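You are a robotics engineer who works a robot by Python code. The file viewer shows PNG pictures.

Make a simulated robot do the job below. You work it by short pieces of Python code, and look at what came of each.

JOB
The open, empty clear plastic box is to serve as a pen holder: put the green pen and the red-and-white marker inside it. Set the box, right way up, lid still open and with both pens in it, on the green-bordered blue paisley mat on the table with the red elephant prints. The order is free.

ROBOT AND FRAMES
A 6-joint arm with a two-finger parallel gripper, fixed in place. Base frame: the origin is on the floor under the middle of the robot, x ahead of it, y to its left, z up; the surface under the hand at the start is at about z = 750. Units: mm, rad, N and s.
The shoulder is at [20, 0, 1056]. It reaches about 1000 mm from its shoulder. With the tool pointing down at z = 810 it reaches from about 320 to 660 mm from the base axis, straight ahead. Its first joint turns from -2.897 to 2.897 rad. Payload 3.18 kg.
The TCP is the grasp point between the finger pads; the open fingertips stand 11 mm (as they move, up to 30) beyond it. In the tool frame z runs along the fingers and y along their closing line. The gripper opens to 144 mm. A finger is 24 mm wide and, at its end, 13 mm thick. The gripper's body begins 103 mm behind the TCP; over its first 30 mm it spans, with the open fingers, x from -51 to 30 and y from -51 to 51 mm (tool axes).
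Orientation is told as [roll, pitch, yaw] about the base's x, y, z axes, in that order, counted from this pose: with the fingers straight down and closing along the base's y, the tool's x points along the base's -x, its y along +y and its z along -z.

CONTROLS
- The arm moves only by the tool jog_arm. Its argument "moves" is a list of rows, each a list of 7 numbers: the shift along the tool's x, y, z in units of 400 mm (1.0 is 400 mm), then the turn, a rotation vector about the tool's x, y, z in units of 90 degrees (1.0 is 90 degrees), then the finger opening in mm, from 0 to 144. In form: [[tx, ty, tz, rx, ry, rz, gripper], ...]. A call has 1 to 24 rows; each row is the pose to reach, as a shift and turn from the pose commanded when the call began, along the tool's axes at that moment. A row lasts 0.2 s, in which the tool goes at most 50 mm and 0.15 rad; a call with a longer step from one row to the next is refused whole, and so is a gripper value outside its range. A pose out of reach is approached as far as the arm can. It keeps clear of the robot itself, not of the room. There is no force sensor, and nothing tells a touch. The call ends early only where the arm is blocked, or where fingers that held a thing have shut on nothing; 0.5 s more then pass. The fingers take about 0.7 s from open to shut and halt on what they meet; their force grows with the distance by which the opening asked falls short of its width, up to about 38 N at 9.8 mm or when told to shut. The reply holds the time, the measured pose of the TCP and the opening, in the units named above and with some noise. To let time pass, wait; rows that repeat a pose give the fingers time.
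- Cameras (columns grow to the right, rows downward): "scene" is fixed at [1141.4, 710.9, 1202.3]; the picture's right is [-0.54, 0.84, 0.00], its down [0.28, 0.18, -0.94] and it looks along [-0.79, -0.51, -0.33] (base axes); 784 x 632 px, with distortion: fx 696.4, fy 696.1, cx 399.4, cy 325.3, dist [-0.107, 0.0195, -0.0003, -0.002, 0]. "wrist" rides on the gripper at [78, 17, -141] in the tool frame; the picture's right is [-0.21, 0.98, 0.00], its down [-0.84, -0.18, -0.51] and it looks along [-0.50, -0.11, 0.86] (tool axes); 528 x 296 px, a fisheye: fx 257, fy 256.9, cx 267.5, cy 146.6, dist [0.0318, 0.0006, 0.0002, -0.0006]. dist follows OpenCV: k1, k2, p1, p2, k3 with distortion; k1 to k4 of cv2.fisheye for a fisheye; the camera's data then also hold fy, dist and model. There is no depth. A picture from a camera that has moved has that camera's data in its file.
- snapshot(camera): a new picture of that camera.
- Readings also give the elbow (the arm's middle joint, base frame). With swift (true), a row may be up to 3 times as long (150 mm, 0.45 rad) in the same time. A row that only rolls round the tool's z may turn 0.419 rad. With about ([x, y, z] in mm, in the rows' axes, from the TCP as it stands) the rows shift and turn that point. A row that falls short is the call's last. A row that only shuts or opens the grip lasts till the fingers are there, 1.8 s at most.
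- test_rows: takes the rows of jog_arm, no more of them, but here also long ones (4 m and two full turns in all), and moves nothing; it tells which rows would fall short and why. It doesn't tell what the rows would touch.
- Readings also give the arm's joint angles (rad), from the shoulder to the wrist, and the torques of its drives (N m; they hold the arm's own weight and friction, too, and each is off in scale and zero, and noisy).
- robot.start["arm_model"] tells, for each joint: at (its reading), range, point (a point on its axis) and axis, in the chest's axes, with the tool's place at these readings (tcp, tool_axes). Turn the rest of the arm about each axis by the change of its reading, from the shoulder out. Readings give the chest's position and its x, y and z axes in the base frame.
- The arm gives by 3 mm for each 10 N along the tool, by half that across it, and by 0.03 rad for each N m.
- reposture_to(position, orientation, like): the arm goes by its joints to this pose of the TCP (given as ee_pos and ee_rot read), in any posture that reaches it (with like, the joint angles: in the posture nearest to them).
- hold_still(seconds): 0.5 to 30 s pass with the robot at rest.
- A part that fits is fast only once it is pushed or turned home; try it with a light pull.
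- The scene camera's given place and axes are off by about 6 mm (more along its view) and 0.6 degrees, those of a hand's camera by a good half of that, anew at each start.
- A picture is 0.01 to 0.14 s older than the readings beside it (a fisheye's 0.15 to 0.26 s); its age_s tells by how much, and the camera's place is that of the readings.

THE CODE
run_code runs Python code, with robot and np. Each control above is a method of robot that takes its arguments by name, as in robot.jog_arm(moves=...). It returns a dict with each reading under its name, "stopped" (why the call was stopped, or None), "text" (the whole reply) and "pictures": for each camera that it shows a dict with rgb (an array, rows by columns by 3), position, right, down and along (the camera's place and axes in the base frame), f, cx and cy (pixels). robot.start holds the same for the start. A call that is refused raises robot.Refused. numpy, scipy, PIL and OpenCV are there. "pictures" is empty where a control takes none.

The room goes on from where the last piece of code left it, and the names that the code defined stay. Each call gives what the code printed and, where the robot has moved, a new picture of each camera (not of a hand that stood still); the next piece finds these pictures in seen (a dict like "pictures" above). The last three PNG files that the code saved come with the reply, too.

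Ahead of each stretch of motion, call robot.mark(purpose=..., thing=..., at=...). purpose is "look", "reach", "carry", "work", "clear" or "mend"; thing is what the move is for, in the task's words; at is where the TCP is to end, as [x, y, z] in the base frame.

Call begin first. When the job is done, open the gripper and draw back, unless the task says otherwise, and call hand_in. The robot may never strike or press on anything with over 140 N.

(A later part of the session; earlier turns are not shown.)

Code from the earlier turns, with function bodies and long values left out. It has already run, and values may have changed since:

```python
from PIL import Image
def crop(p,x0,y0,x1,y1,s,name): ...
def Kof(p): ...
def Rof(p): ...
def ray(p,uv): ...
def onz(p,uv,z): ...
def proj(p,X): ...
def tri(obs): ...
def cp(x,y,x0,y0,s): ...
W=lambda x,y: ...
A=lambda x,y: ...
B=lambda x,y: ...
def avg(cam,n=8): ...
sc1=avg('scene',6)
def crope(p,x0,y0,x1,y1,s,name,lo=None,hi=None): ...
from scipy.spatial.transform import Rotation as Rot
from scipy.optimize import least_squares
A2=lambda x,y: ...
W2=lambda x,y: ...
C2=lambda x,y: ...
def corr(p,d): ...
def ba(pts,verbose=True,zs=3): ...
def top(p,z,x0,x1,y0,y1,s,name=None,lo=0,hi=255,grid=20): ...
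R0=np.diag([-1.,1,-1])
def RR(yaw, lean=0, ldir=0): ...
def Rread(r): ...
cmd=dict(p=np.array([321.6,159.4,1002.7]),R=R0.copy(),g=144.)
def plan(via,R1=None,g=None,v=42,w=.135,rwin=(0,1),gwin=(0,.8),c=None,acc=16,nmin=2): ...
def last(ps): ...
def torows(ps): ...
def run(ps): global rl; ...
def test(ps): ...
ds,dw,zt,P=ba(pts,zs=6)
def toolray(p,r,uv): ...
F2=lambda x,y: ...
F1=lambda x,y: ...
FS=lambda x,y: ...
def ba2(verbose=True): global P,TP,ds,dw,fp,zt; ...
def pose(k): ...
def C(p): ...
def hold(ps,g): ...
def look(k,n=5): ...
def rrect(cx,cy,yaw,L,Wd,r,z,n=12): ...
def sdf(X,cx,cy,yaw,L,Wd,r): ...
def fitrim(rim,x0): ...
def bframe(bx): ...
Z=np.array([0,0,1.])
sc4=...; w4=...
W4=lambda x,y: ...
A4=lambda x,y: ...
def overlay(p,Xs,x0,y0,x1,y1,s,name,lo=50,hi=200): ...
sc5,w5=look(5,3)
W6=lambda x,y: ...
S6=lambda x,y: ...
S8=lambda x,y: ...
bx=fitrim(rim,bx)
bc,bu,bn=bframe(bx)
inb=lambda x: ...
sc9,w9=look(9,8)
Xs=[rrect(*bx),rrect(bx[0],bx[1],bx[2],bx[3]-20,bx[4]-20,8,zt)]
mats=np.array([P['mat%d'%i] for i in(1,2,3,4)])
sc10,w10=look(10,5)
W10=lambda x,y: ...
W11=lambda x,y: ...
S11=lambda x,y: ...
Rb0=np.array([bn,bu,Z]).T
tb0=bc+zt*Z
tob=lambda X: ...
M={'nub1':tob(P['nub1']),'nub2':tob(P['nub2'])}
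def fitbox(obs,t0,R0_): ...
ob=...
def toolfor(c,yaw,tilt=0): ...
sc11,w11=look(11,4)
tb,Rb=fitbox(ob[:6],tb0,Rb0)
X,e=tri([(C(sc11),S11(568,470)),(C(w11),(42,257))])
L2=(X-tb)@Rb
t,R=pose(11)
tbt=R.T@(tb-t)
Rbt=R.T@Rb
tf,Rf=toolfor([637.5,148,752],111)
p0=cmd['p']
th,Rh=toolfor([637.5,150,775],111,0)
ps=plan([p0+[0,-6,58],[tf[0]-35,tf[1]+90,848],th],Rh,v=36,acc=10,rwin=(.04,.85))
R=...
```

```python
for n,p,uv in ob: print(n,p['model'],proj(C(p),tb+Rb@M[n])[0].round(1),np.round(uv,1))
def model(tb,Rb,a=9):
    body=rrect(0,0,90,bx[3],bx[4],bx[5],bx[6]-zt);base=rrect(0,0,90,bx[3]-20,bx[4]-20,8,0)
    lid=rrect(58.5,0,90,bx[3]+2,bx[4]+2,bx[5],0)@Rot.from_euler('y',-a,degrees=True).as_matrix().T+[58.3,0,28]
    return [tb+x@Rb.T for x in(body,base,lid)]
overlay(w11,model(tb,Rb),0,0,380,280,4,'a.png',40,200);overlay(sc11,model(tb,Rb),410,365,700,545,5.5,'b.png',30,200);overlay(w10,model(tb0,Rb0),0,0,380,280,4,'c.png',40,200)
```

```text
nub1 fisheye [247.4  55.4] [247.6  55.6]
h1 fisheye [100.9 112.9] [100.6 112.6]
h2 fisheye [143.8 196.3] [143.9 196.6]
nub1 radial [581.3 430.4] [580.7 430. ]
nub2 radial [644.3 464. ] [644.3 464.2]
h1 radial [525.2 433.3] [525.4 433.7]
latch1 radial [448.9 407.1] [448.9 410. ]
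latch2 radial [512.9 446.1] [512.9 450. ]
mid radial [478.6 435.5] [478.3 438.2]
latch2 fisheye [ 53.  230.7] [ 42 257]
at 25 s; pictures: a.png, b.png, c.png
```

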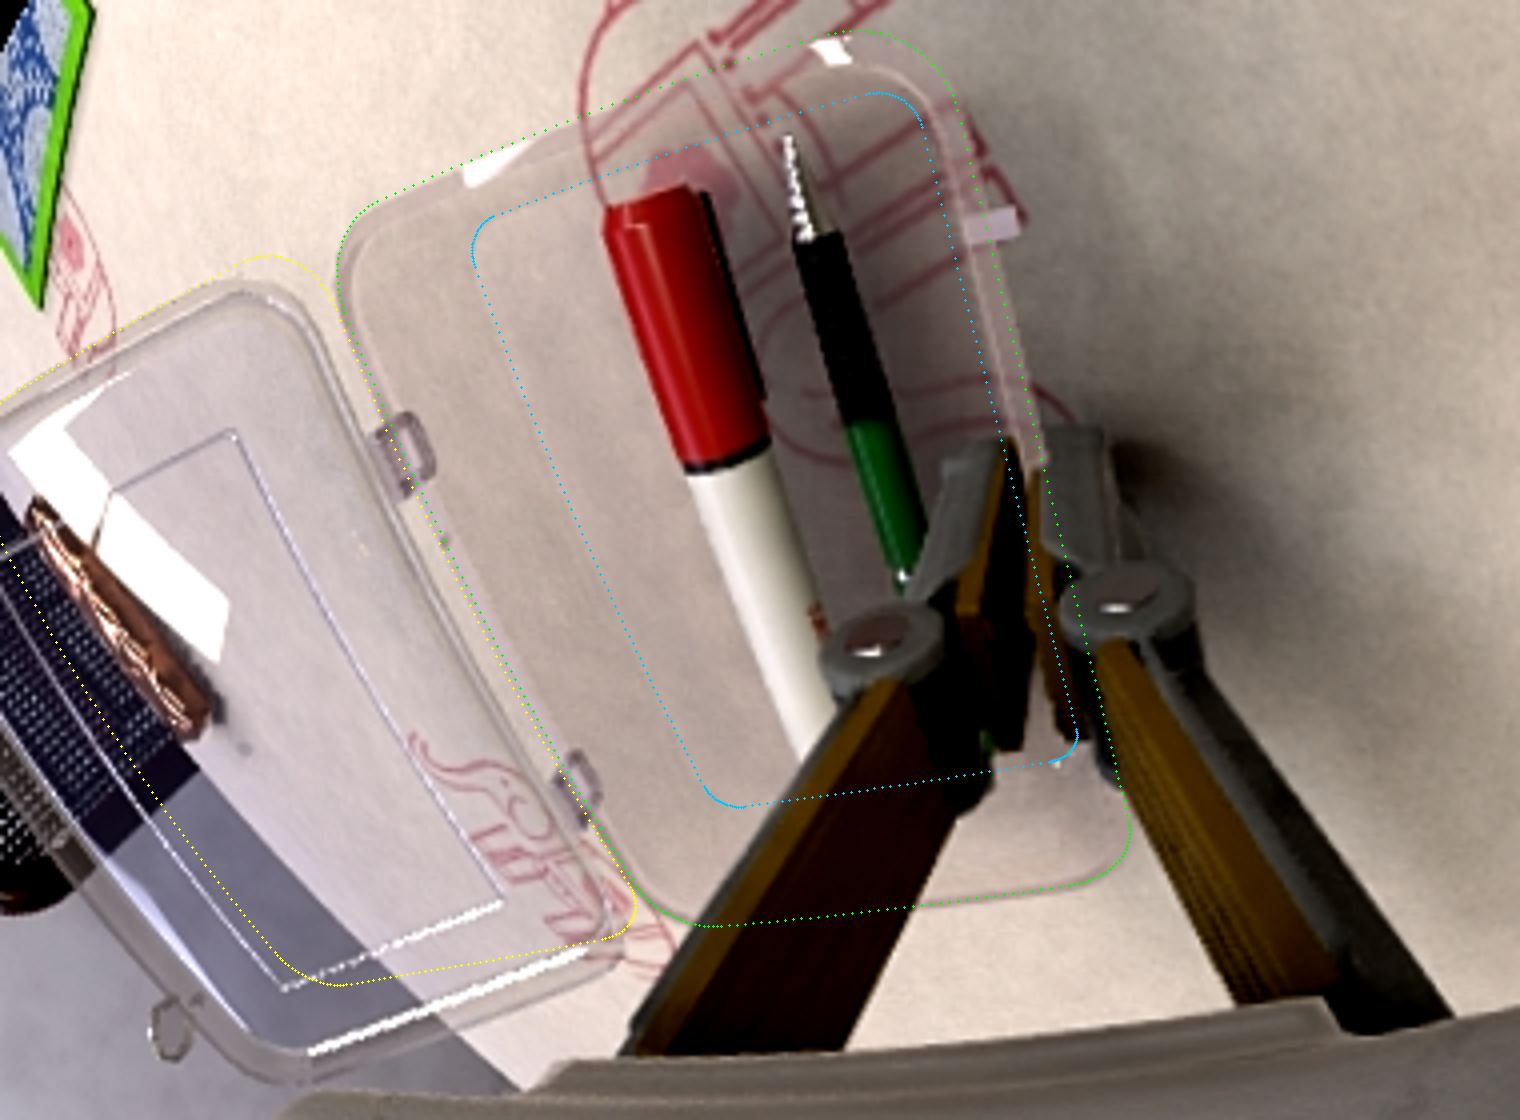

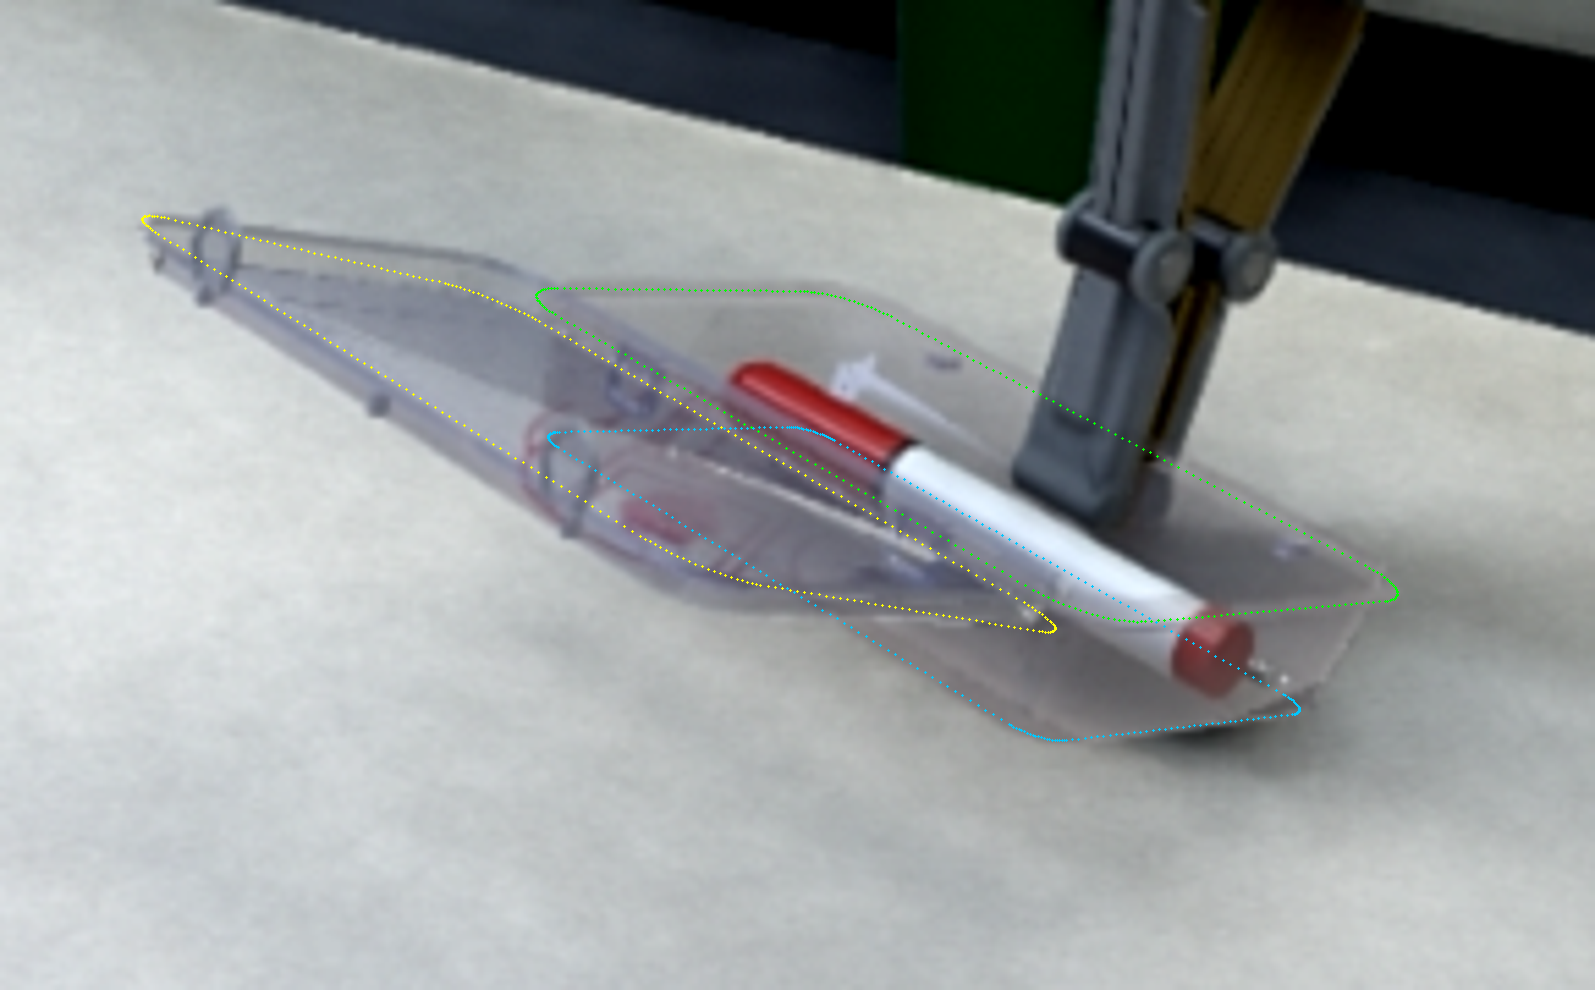

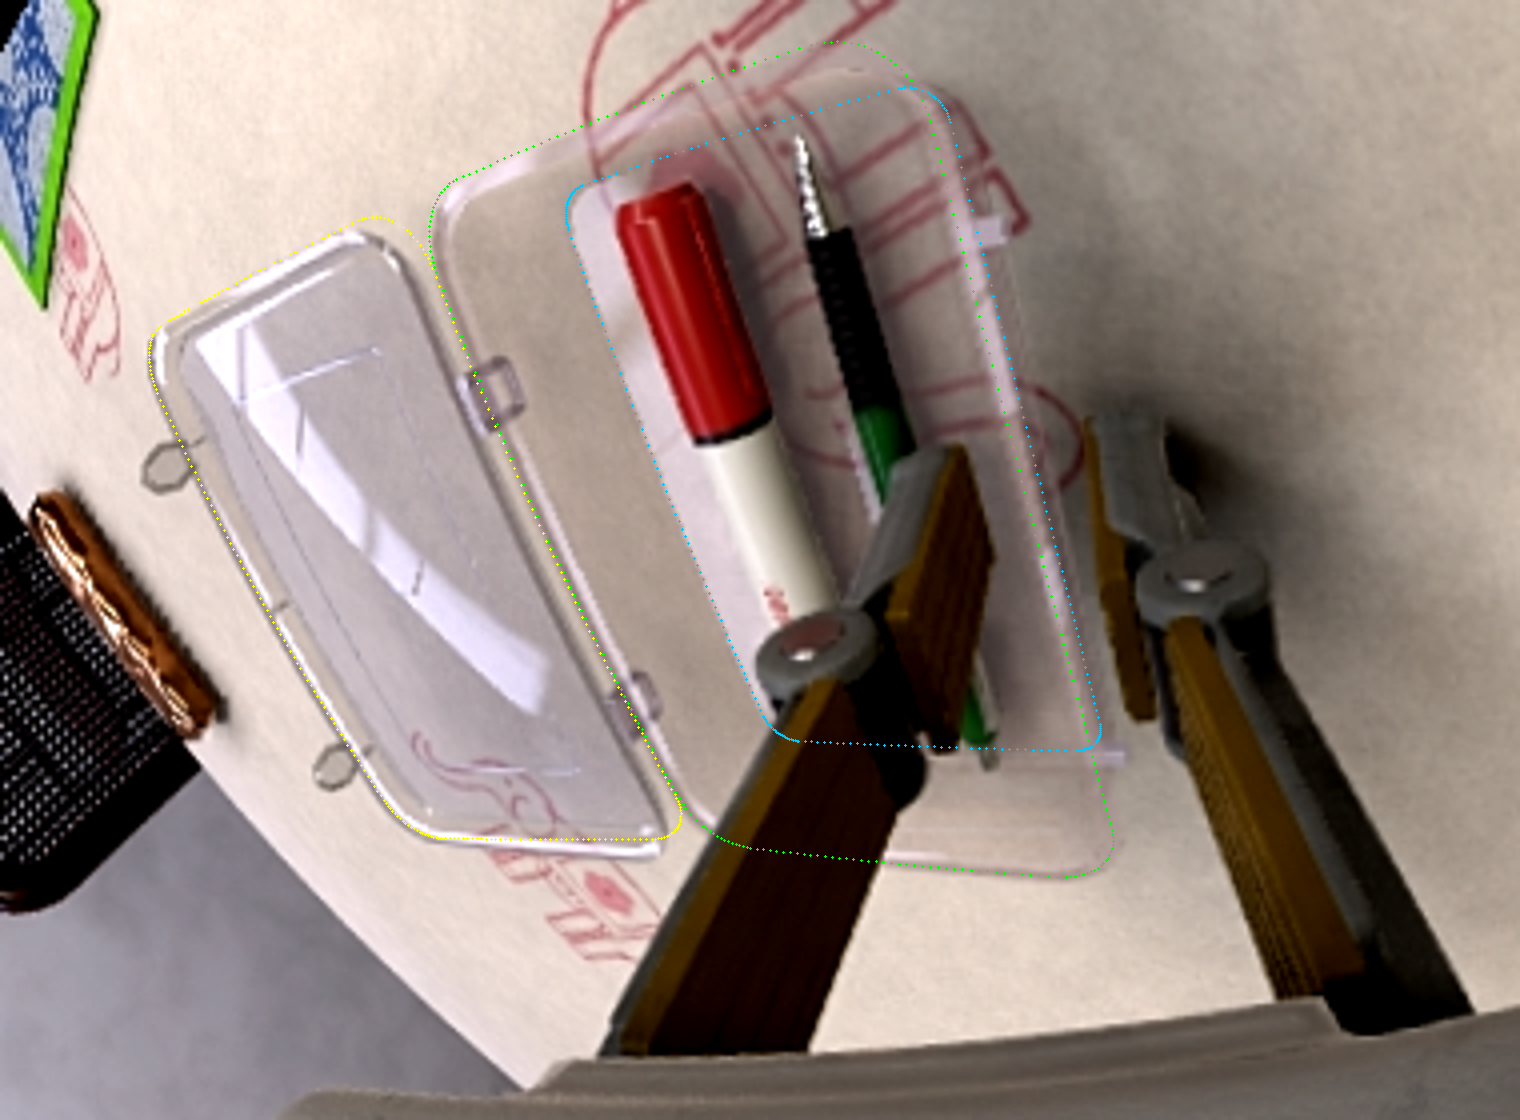

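```python
ps=plan([p0+[0,-6,58],[tf[0]-35,tf[1]+90,848],th],Rh,v=34,acc=9,rwin=(.04,.85))
Xp=np.array([p0]+[p[0] for p in ps]);u=np.cumsum(np.linalg.norm(np.diff(Xp,axis=0),axis=1));u/=u[-1]
sm=lambda u,a,b:(lambda f:f*f*(3-2*f))(np.clip((u-a)/(b-a),0,1))
ps2=[]
for (x,R,g),uu in zip(ps,u):
    yw=bx[2]+(111.2-bx[2])*sm(uu,.02,.92);ps2.append((x,RR(yw,16*(1-sm(uu,0,.45)),yw-90),0))
print([round(min((x+R@tbt+R@Rbt@np.array(q))[2] for q in([-47,-74,0],[47,74,0],[47,-74,0]))) for x,R,g in ps2])
t=robot.test_rows(moves=torows(ps2))['text'];print(t)
if 'every row' in t:
    robot.mark(purpose='carry',thing='clear plastic box with both pens',at=[float(a) for a in tf])
    run(ps2);sc12,w12=look(12,4)
    t,R=pose(12);mm=model(t+R@tbt,R@Rbt)
    overlay(w12,mm,0,0,380,280,4,'a.png',20,220);overlay(sc12,mm,30,350,360,550,5,'b.png',20,220)
```

```text
[754, 766, 781, 793, 800, 803, 805, 806, 806, 805, 803, 800, 797, 792, 785, 780, 776, 775]
every row is in reach
18 rows; cmd [588.6 132.6 816.1] [0.    0.    1.941]
t: 28.9
ee_pos: [588.9, 132.4, 816.9]
ee_rot: [-0.003, 0.002, 1.942]
gripper_width: 2.7
joint angles: [-0.229, 0.834, 0.0, 1.518, -0.002, 0.785, -1.712]
joint torques: [0.77, -24.21, 0.27, -7.72, 0.01, 0.16, 0.0]
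elbow: [328.8, 73.5, 1292.7]
joints allow a turn about the tool's z of: [4.712, -1.222]
chest position: [-0.9, -0.6, 1056.3]
chest axes: [[1.0, 0.0, 0.0], [0.0, 1.0, 0.0], [0.0, 0.0, 1.0]]
at 29 s; pictures: scene, wrist, a.png, b.png
```

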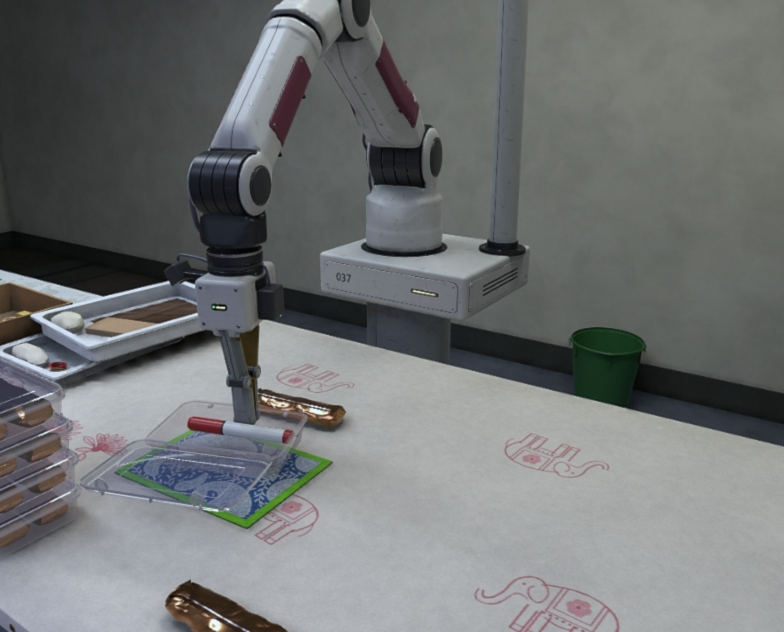

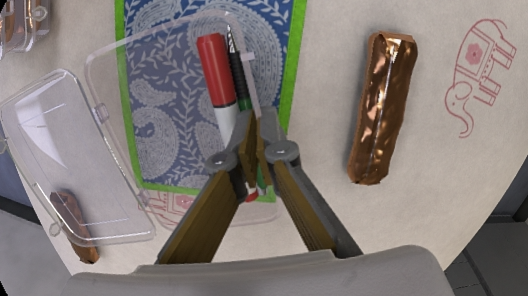

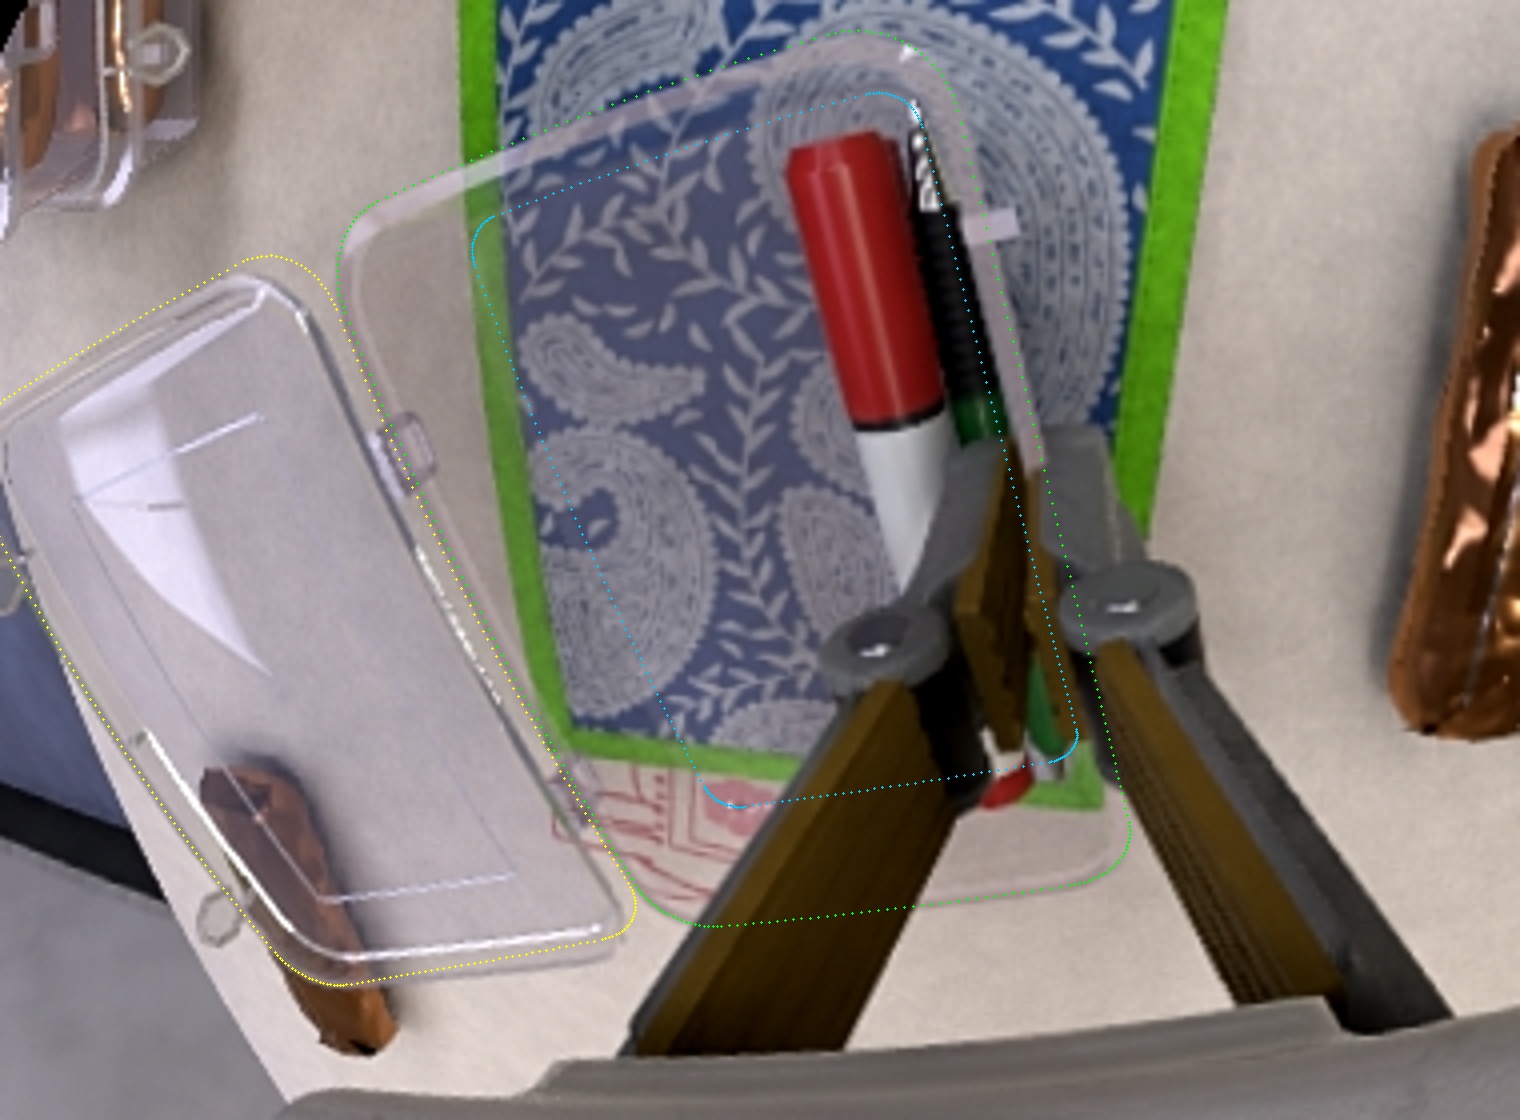

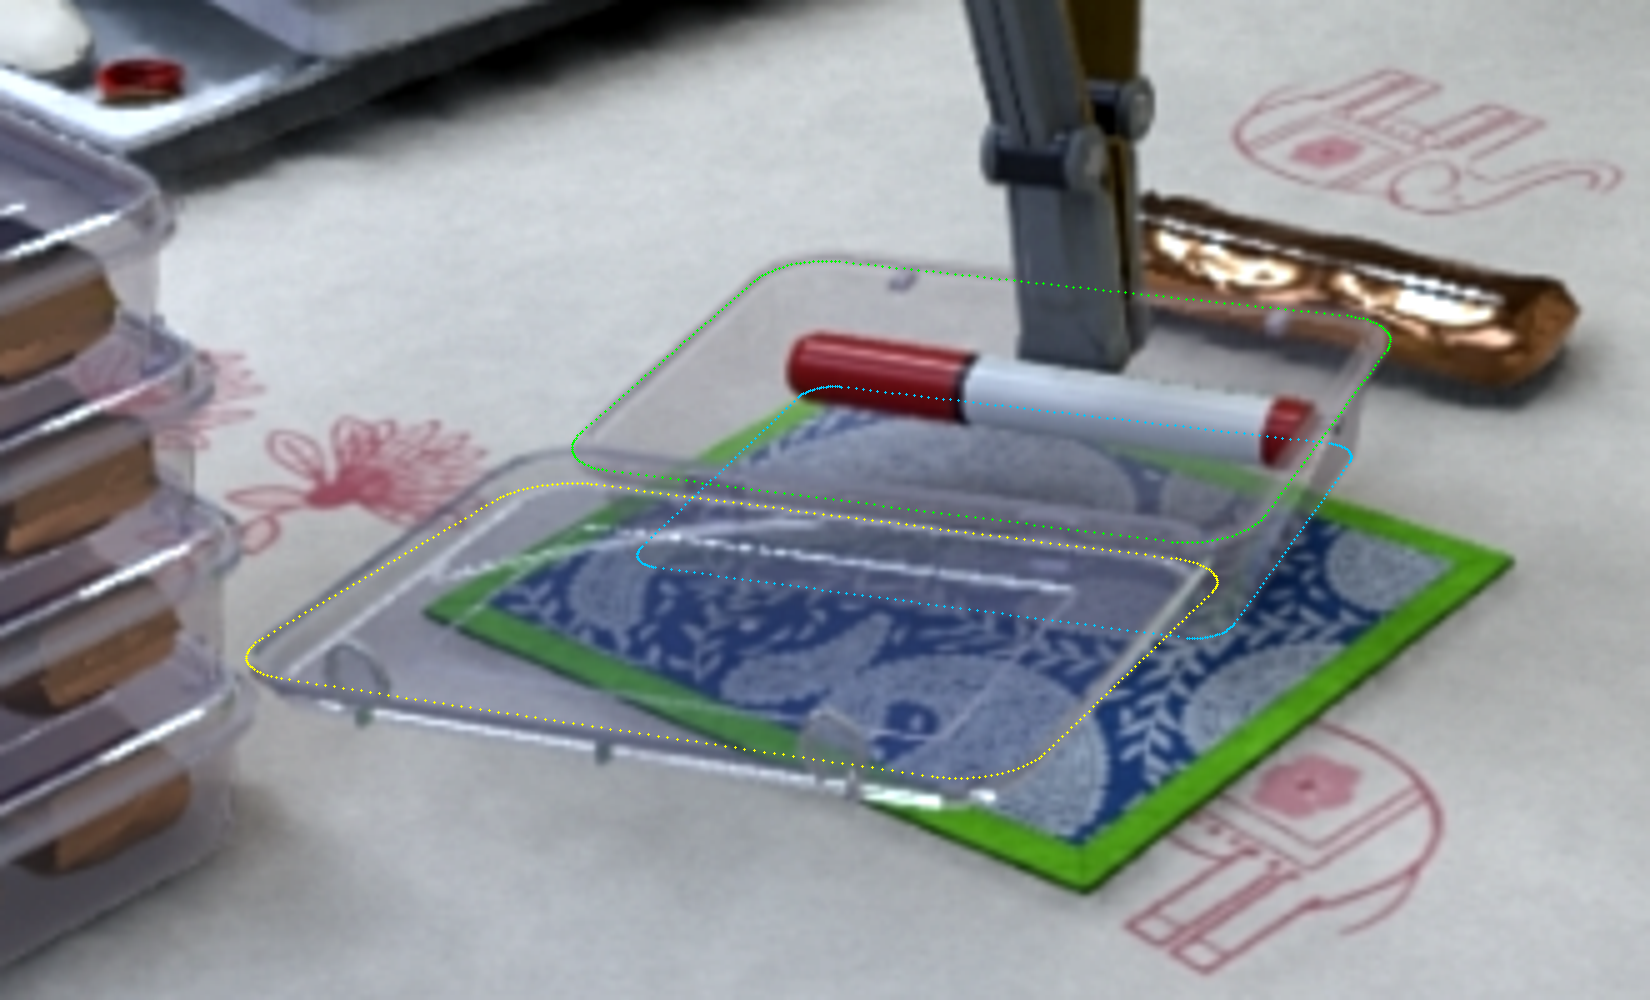

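```python
W12=lambda x,y:cp(x,y,0,0,4);S12=lambda x,y:cp(x,y,30,350,5)
t,R=pose(12)
tb2,Rb2=fitbox([('nub1',w12,W12(992,225)),('h1',w12,W12(404,452)),('h2',w12,W12(577,788)),('nub1',sc12,S12(903,280)),('nub2',sc12,S12(1277,324))],t+R@tbt,R@Rbt)
print(tb2,Rb2[:,2])
print('marker end',(tri([(C(sc12),S12(970,387)),(C(w12),W12(902,415))])[0]-tb2)@Rb2)
print('pen',(onz(C(w12),[W12(912,100),W12(935,210),W12(978,398),W12(1052,765)],tb2[2]+7.5)-tb2)@Rb2)
mcn=mats.mean(0);mu=mats[1]+mats[2]-mats[0]-mats[3];mu/=np.linalg.norm(mu);mn=np.cross(mu,Z)
for X in model(tb2+[0,-3,0],Rb2)[:2]:
    d=X-mcn;print((d@mn).min(),(d@mn).max(),(d@mu).min(),(d@mu).max())
print('mat corners seen',onz(C(w12),[W12(1103,810),W12(545,750)],751.4))
print('stack',onz(C(w12),[W12(130,185),W12(105,207),W12(50,205)],790), 'lid gap',np.linalg.norm(model(tb2+[0,-3,0],Rb2)[2][:,:2]-[805,93],axis=1).min())
crop(w12,180,10,320,215,6,'a.png')
```

```text
[ 0.074 -0.184  0.198] [-0.247 -0.051 -0.072] [-0.2 -0.4 -0.1  0.3 -0.2 -0.4  0.7  0.   0.3 -0.2]
[638.295 149.863 776.62 ] [-0.013 -0.003  1.   ]
marker end [-31.426 -19.913  13.039]
pen [[-46.903 -70.456   7.95 ]
 [-46.159 -51.459   7.981]
 [-45.293 -16.921   8.042]
 [-40.354  68.139   8.158]]
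-77.24430277427875 73.19178817777241 -85.13545695253063 100.28828626274374
-66.1914969540407 62.91030063787871 -74.40984632546103 89.67797332386849
mat corners seen [[556.697 239.989 751.4  ]
 [715.36  249.903 751.4  ]]
stack [[788.007  86.859 790.   ]
 [797.59   91.488 790.   ]
 [818.427  90.601 790.   ]] lid gap 25.53677244689313
at 29 s; pictures: a.png
```

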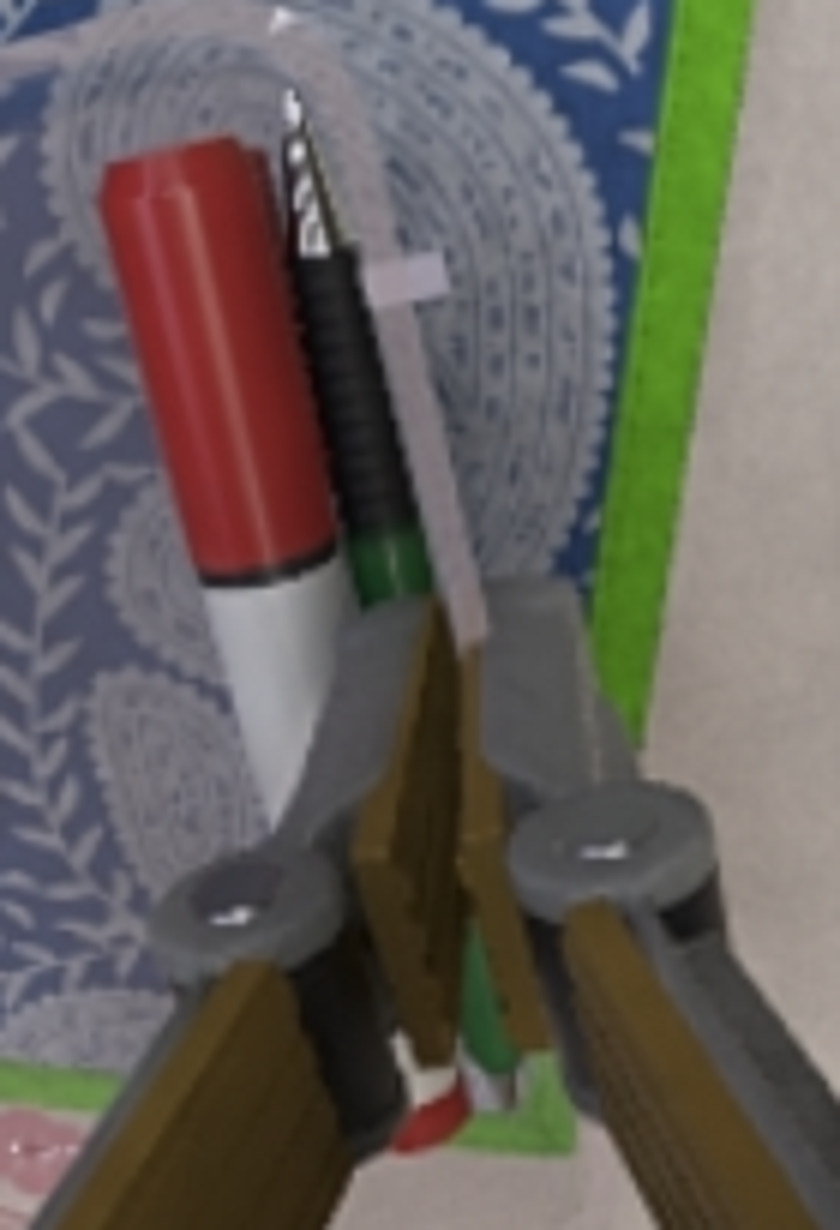

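```python
tg=cmd['p']*[1,1,0]+[1,-4,791.8]
robot.mark(purpose='carry',thing='clear plastic box with both pens',at=[float(a) for a in tg])
ps=plan([tg],v=10,acc=5)
run(hold(ps,13));sc13,w13=look(13,4)
t,R=pose(13);mm=model(t+R@tbt,R@Rbt)
overlay(w13,mm,0,0,380,280,4,'a.png',20,220);overlay(sc13,mm,30,350,360,550,5,'b.png',20,220)
```

```text
6 rows; cmd [589.6 128.6 791.8] [0.    0.    1.941]
t: 30.6
ee_pos: [589.4, 128.5, 792.4]
ee_rot: [-0.003, 0.002, 1.941]
gripper_width: 12.9
joint angles: [-0.222, 0.874, 0.0, 1.52, -0.002, 0.744, -1.719]
joint torques: [-0.14, -22.34, 0.36, -6.46, -0.03, 0.17, 0.08]
elbow: [338.2, 74.4, 1279.0]
joints allow a turn about the tool's z of: [4.712, -1.222]
chest position: [-0.9, -0.6, 1056.3]
chest axes: [[1.0, 0.0, 0.0], [0.0, 1.0, 0.0], [0.0, 0.0, 1.0]]
at 31 s; pictures: scene, wrist, a.png, b.png
```

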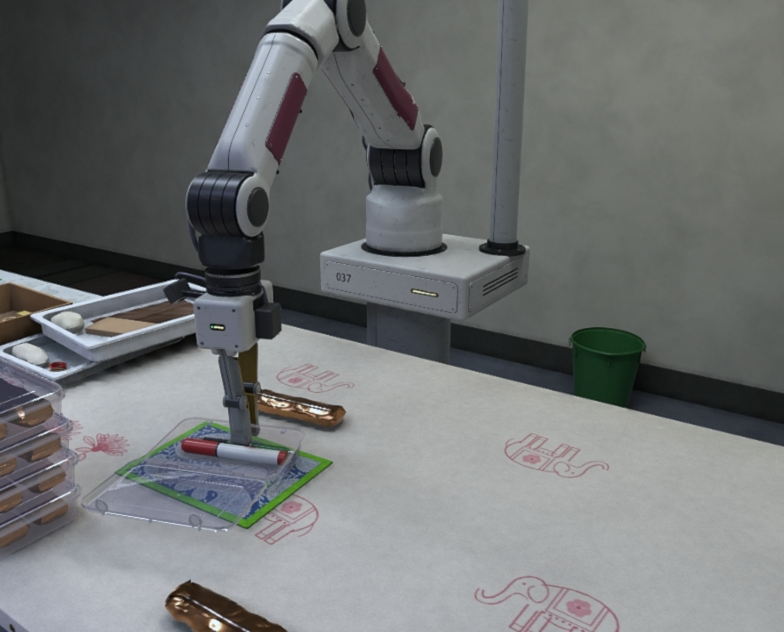

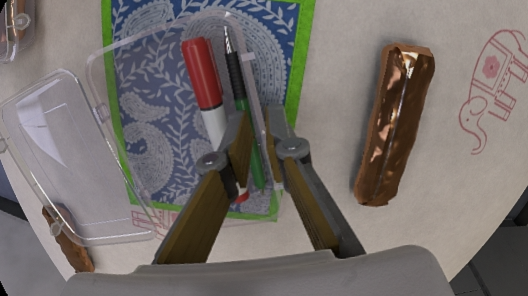

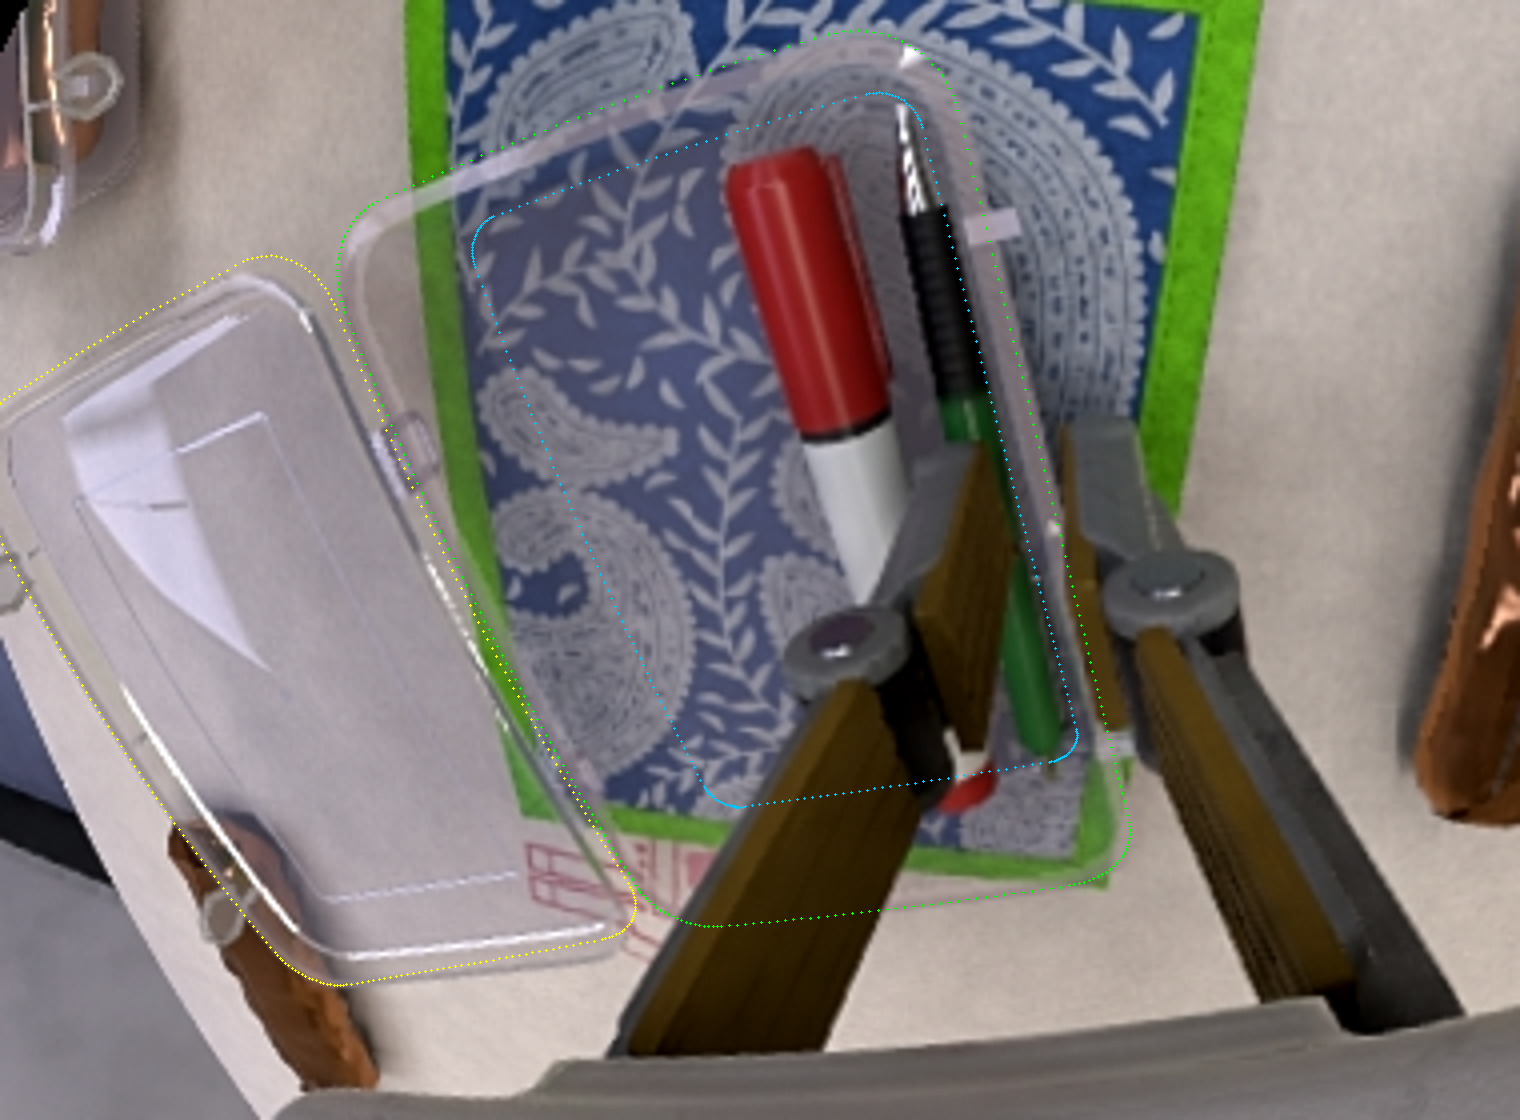

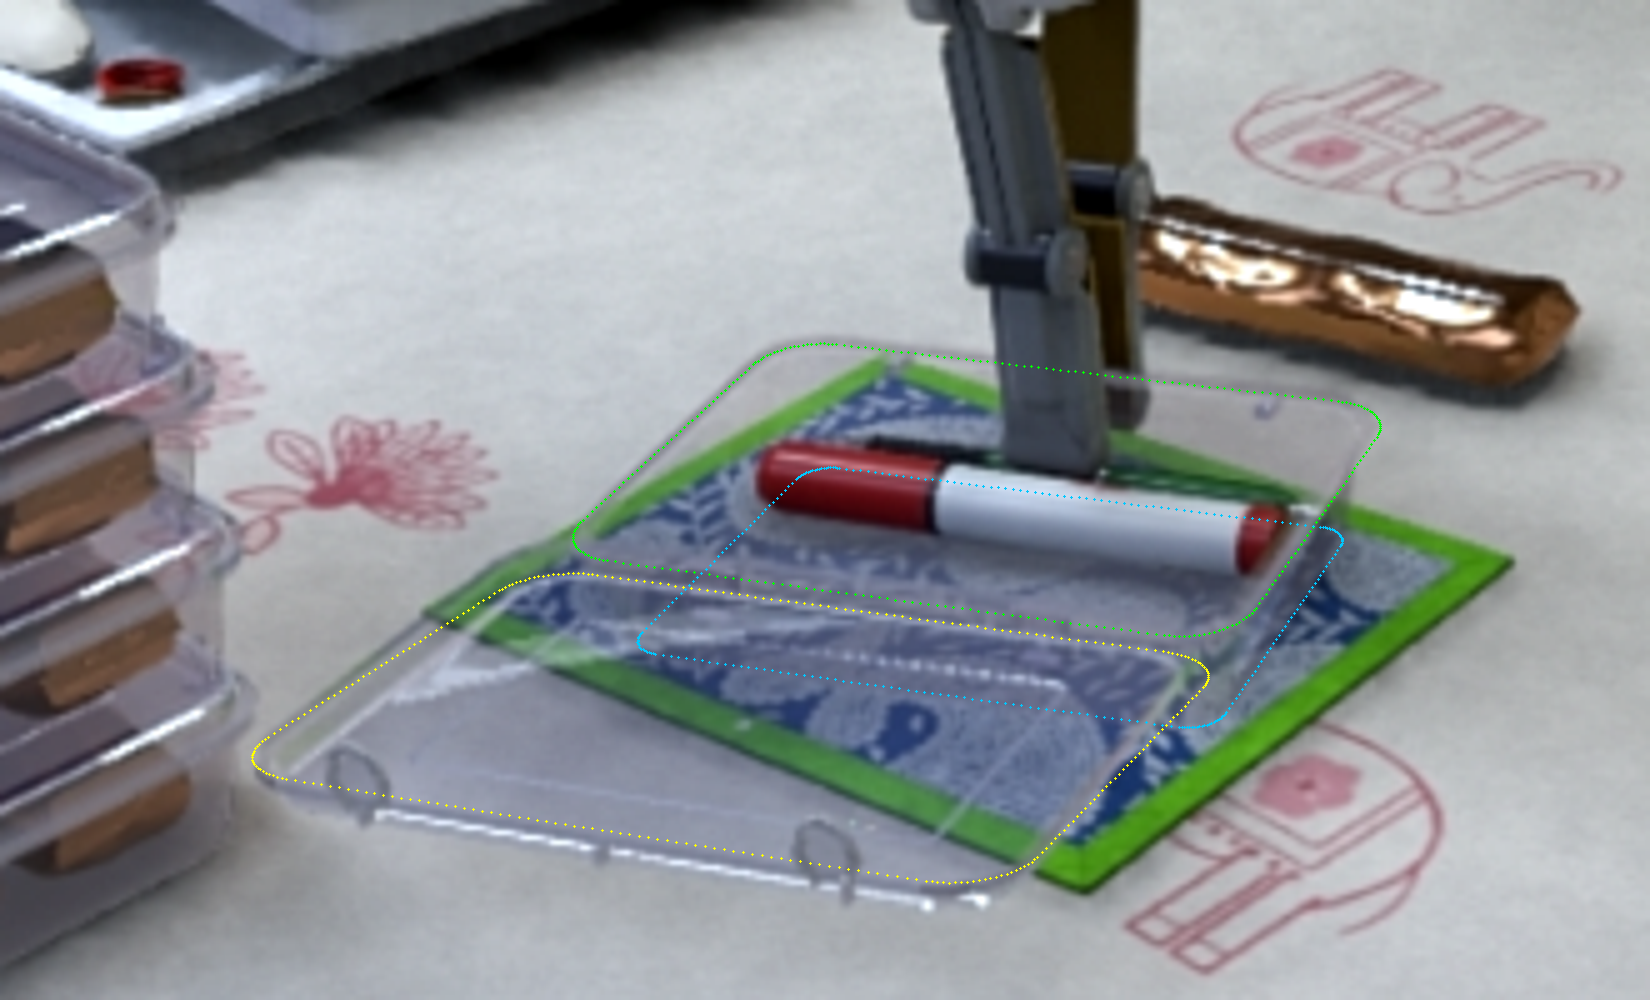

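```python
p0=cmd['p'];end=np.array([535,115,915.])
ps=plan([p0+45*Z,p0+[0,0,90],end],None,100,v=28,acc=10,gwin=(.35,.95))
t=robot.test_rows(moves=torows(ps))['text'];print(t)
if 'every row' in t:
    robot.mark(purpose='clear',thing='clear plastic box',at=[float(a) for a in end])
    run(ps);sc14,w14=look(14,4)
    overlay(w14,mm[:2],0,0,380,280,4,'a.png',20,220);crope(sc14,30,350,360,550,5,'b.png',20,220)
    d=np.abs(sc14['rgb'].astype(float)*sc1['rgb'][560:,320:460].mean()/sc14['rgb'][560:,320:460].mean()-sc1['rgb']);Image.fromarray(np.clip(d*4,0,255).astype(np.uint8)).save('c.png')
```

```text
every row is in reach
9 rows; cmd [535. 115. 915.] [0.    0.    1.941]
t: 32.9
ee_pos: [535.7, 115.3, 914.1]
ee_rot: [-0.001, -0.002, 1.941]
gripper_width: 100.1
joint angles: [-0.22, 0.572, 0.0, 1.693, 0.002, 0.876, -1.723]
joint torques: [0.29, -19.7, 0.26, -8.57, -0.14, 0.34, 0.09]
elbow: [260.3, 53.3, 1369.4]
joints allow a turn about the tool's z of: [4.712, -1.222]
chest position: [-0.9, -0.6, 1056.3]
chest axes: [[1.0, 0.0, 0.0], [0.0, 1.0, 0.0], [0.0, 0.0, 1.0]]
at 33 s; pictures: scene, wrist, a.png, b.png, c.png
```

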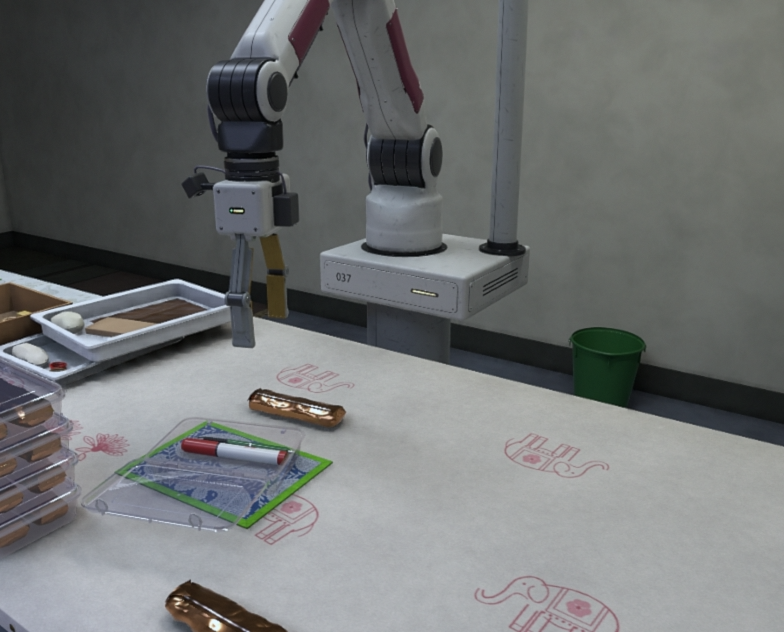

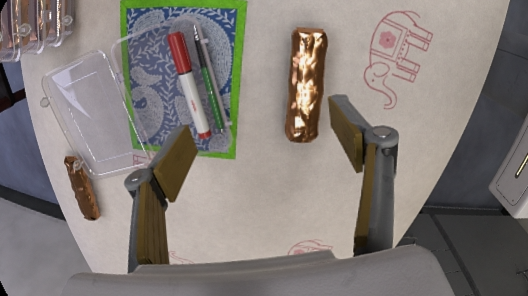

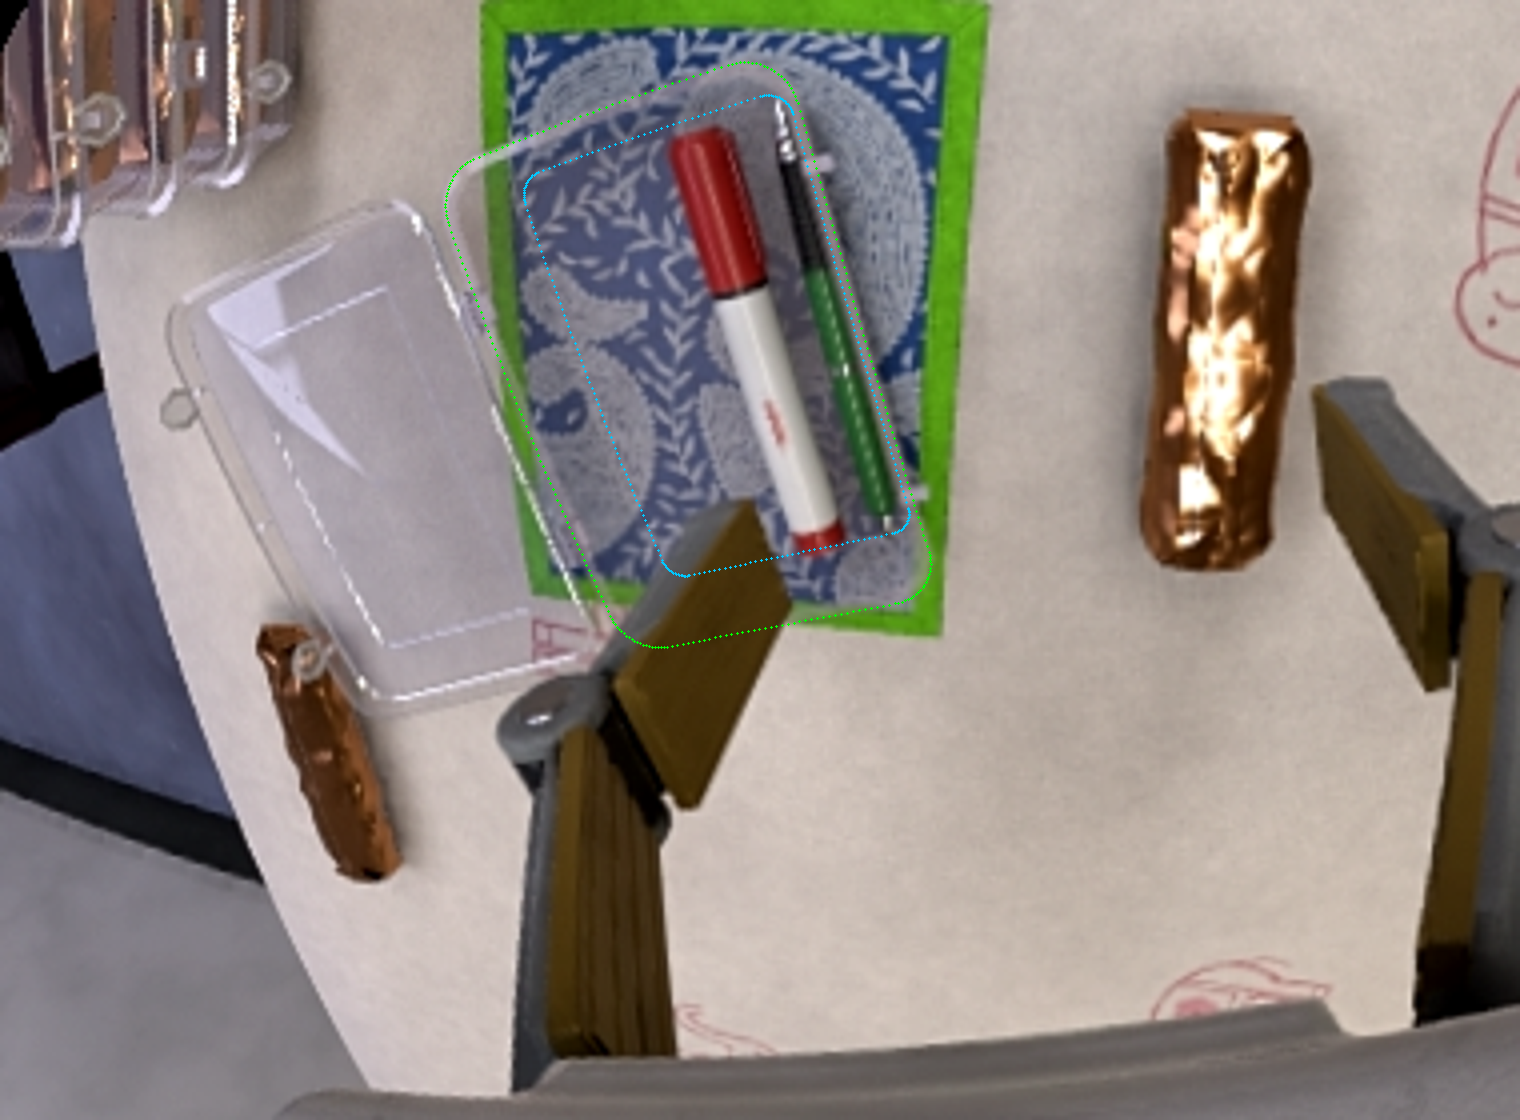

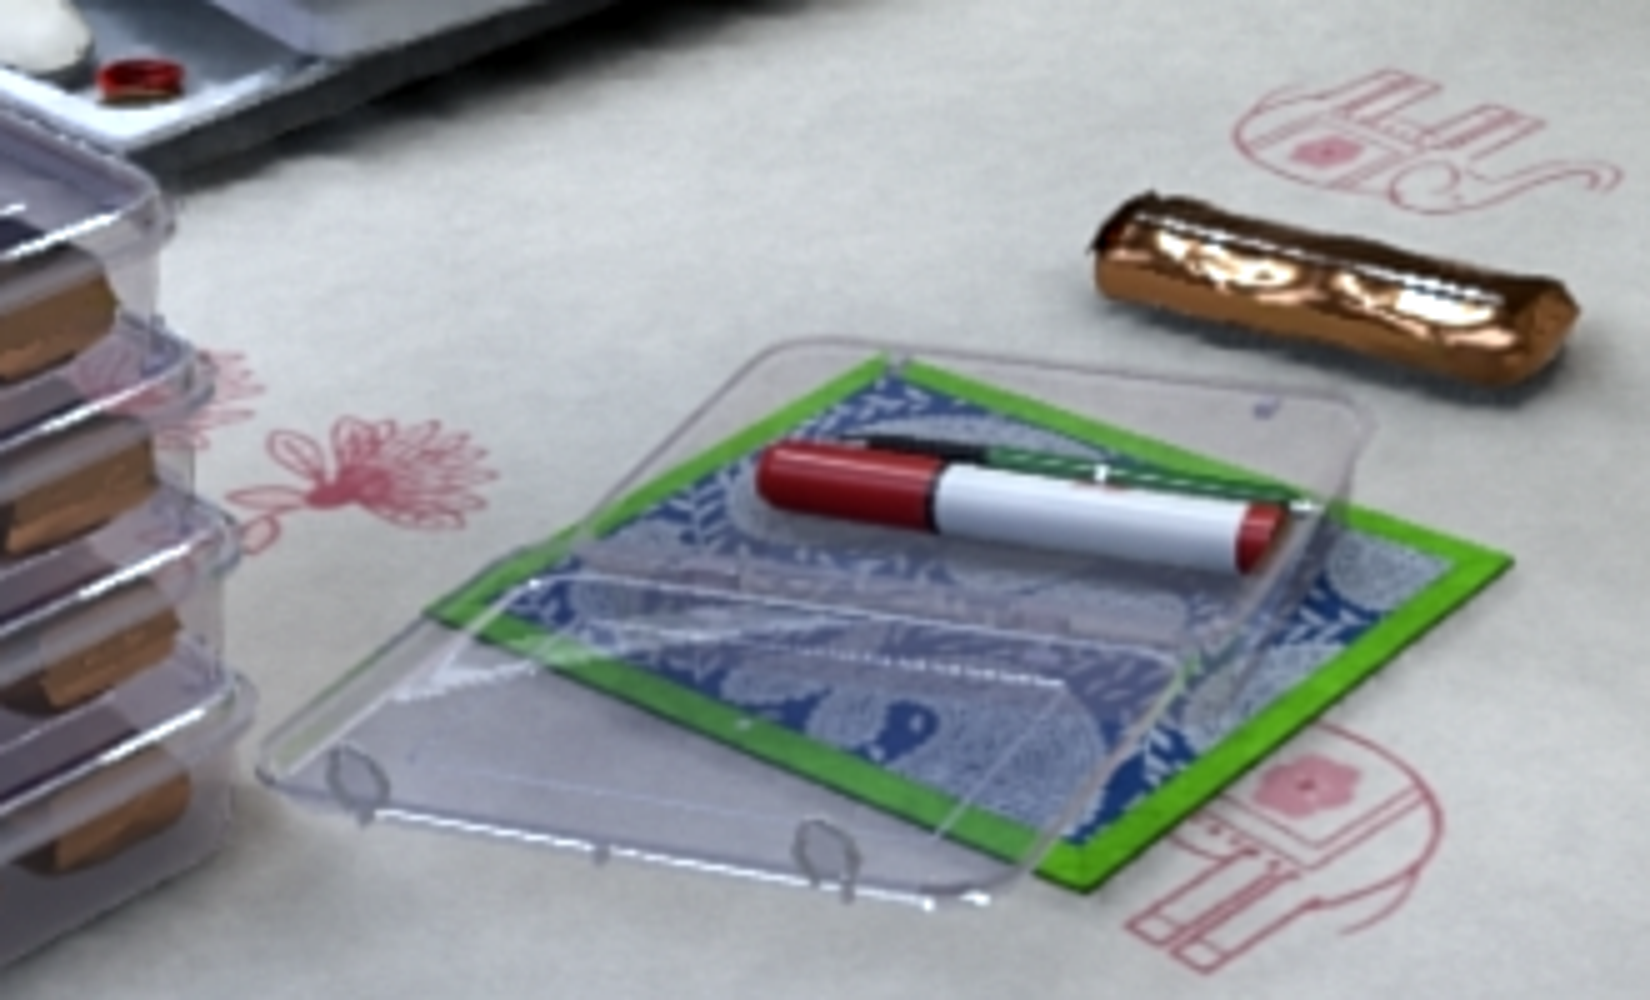

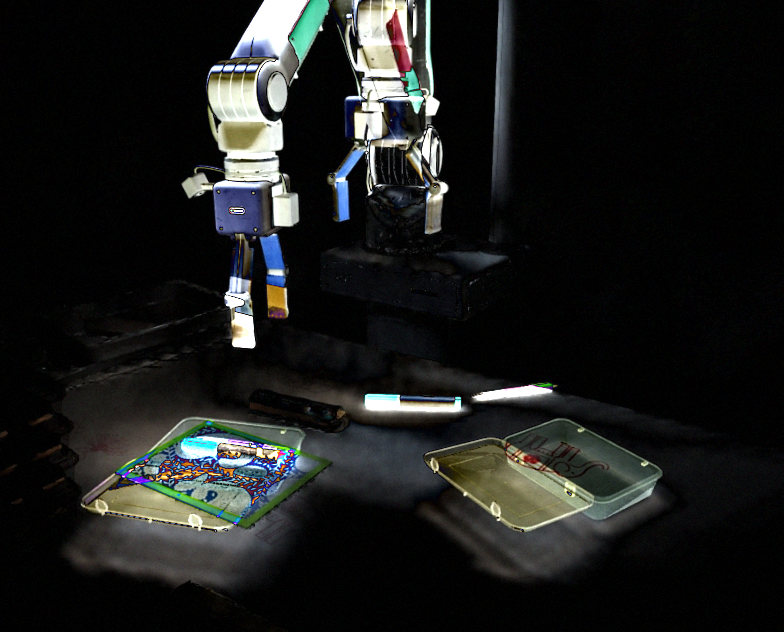

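Request:
hand_in()

```text
Handed in.
```

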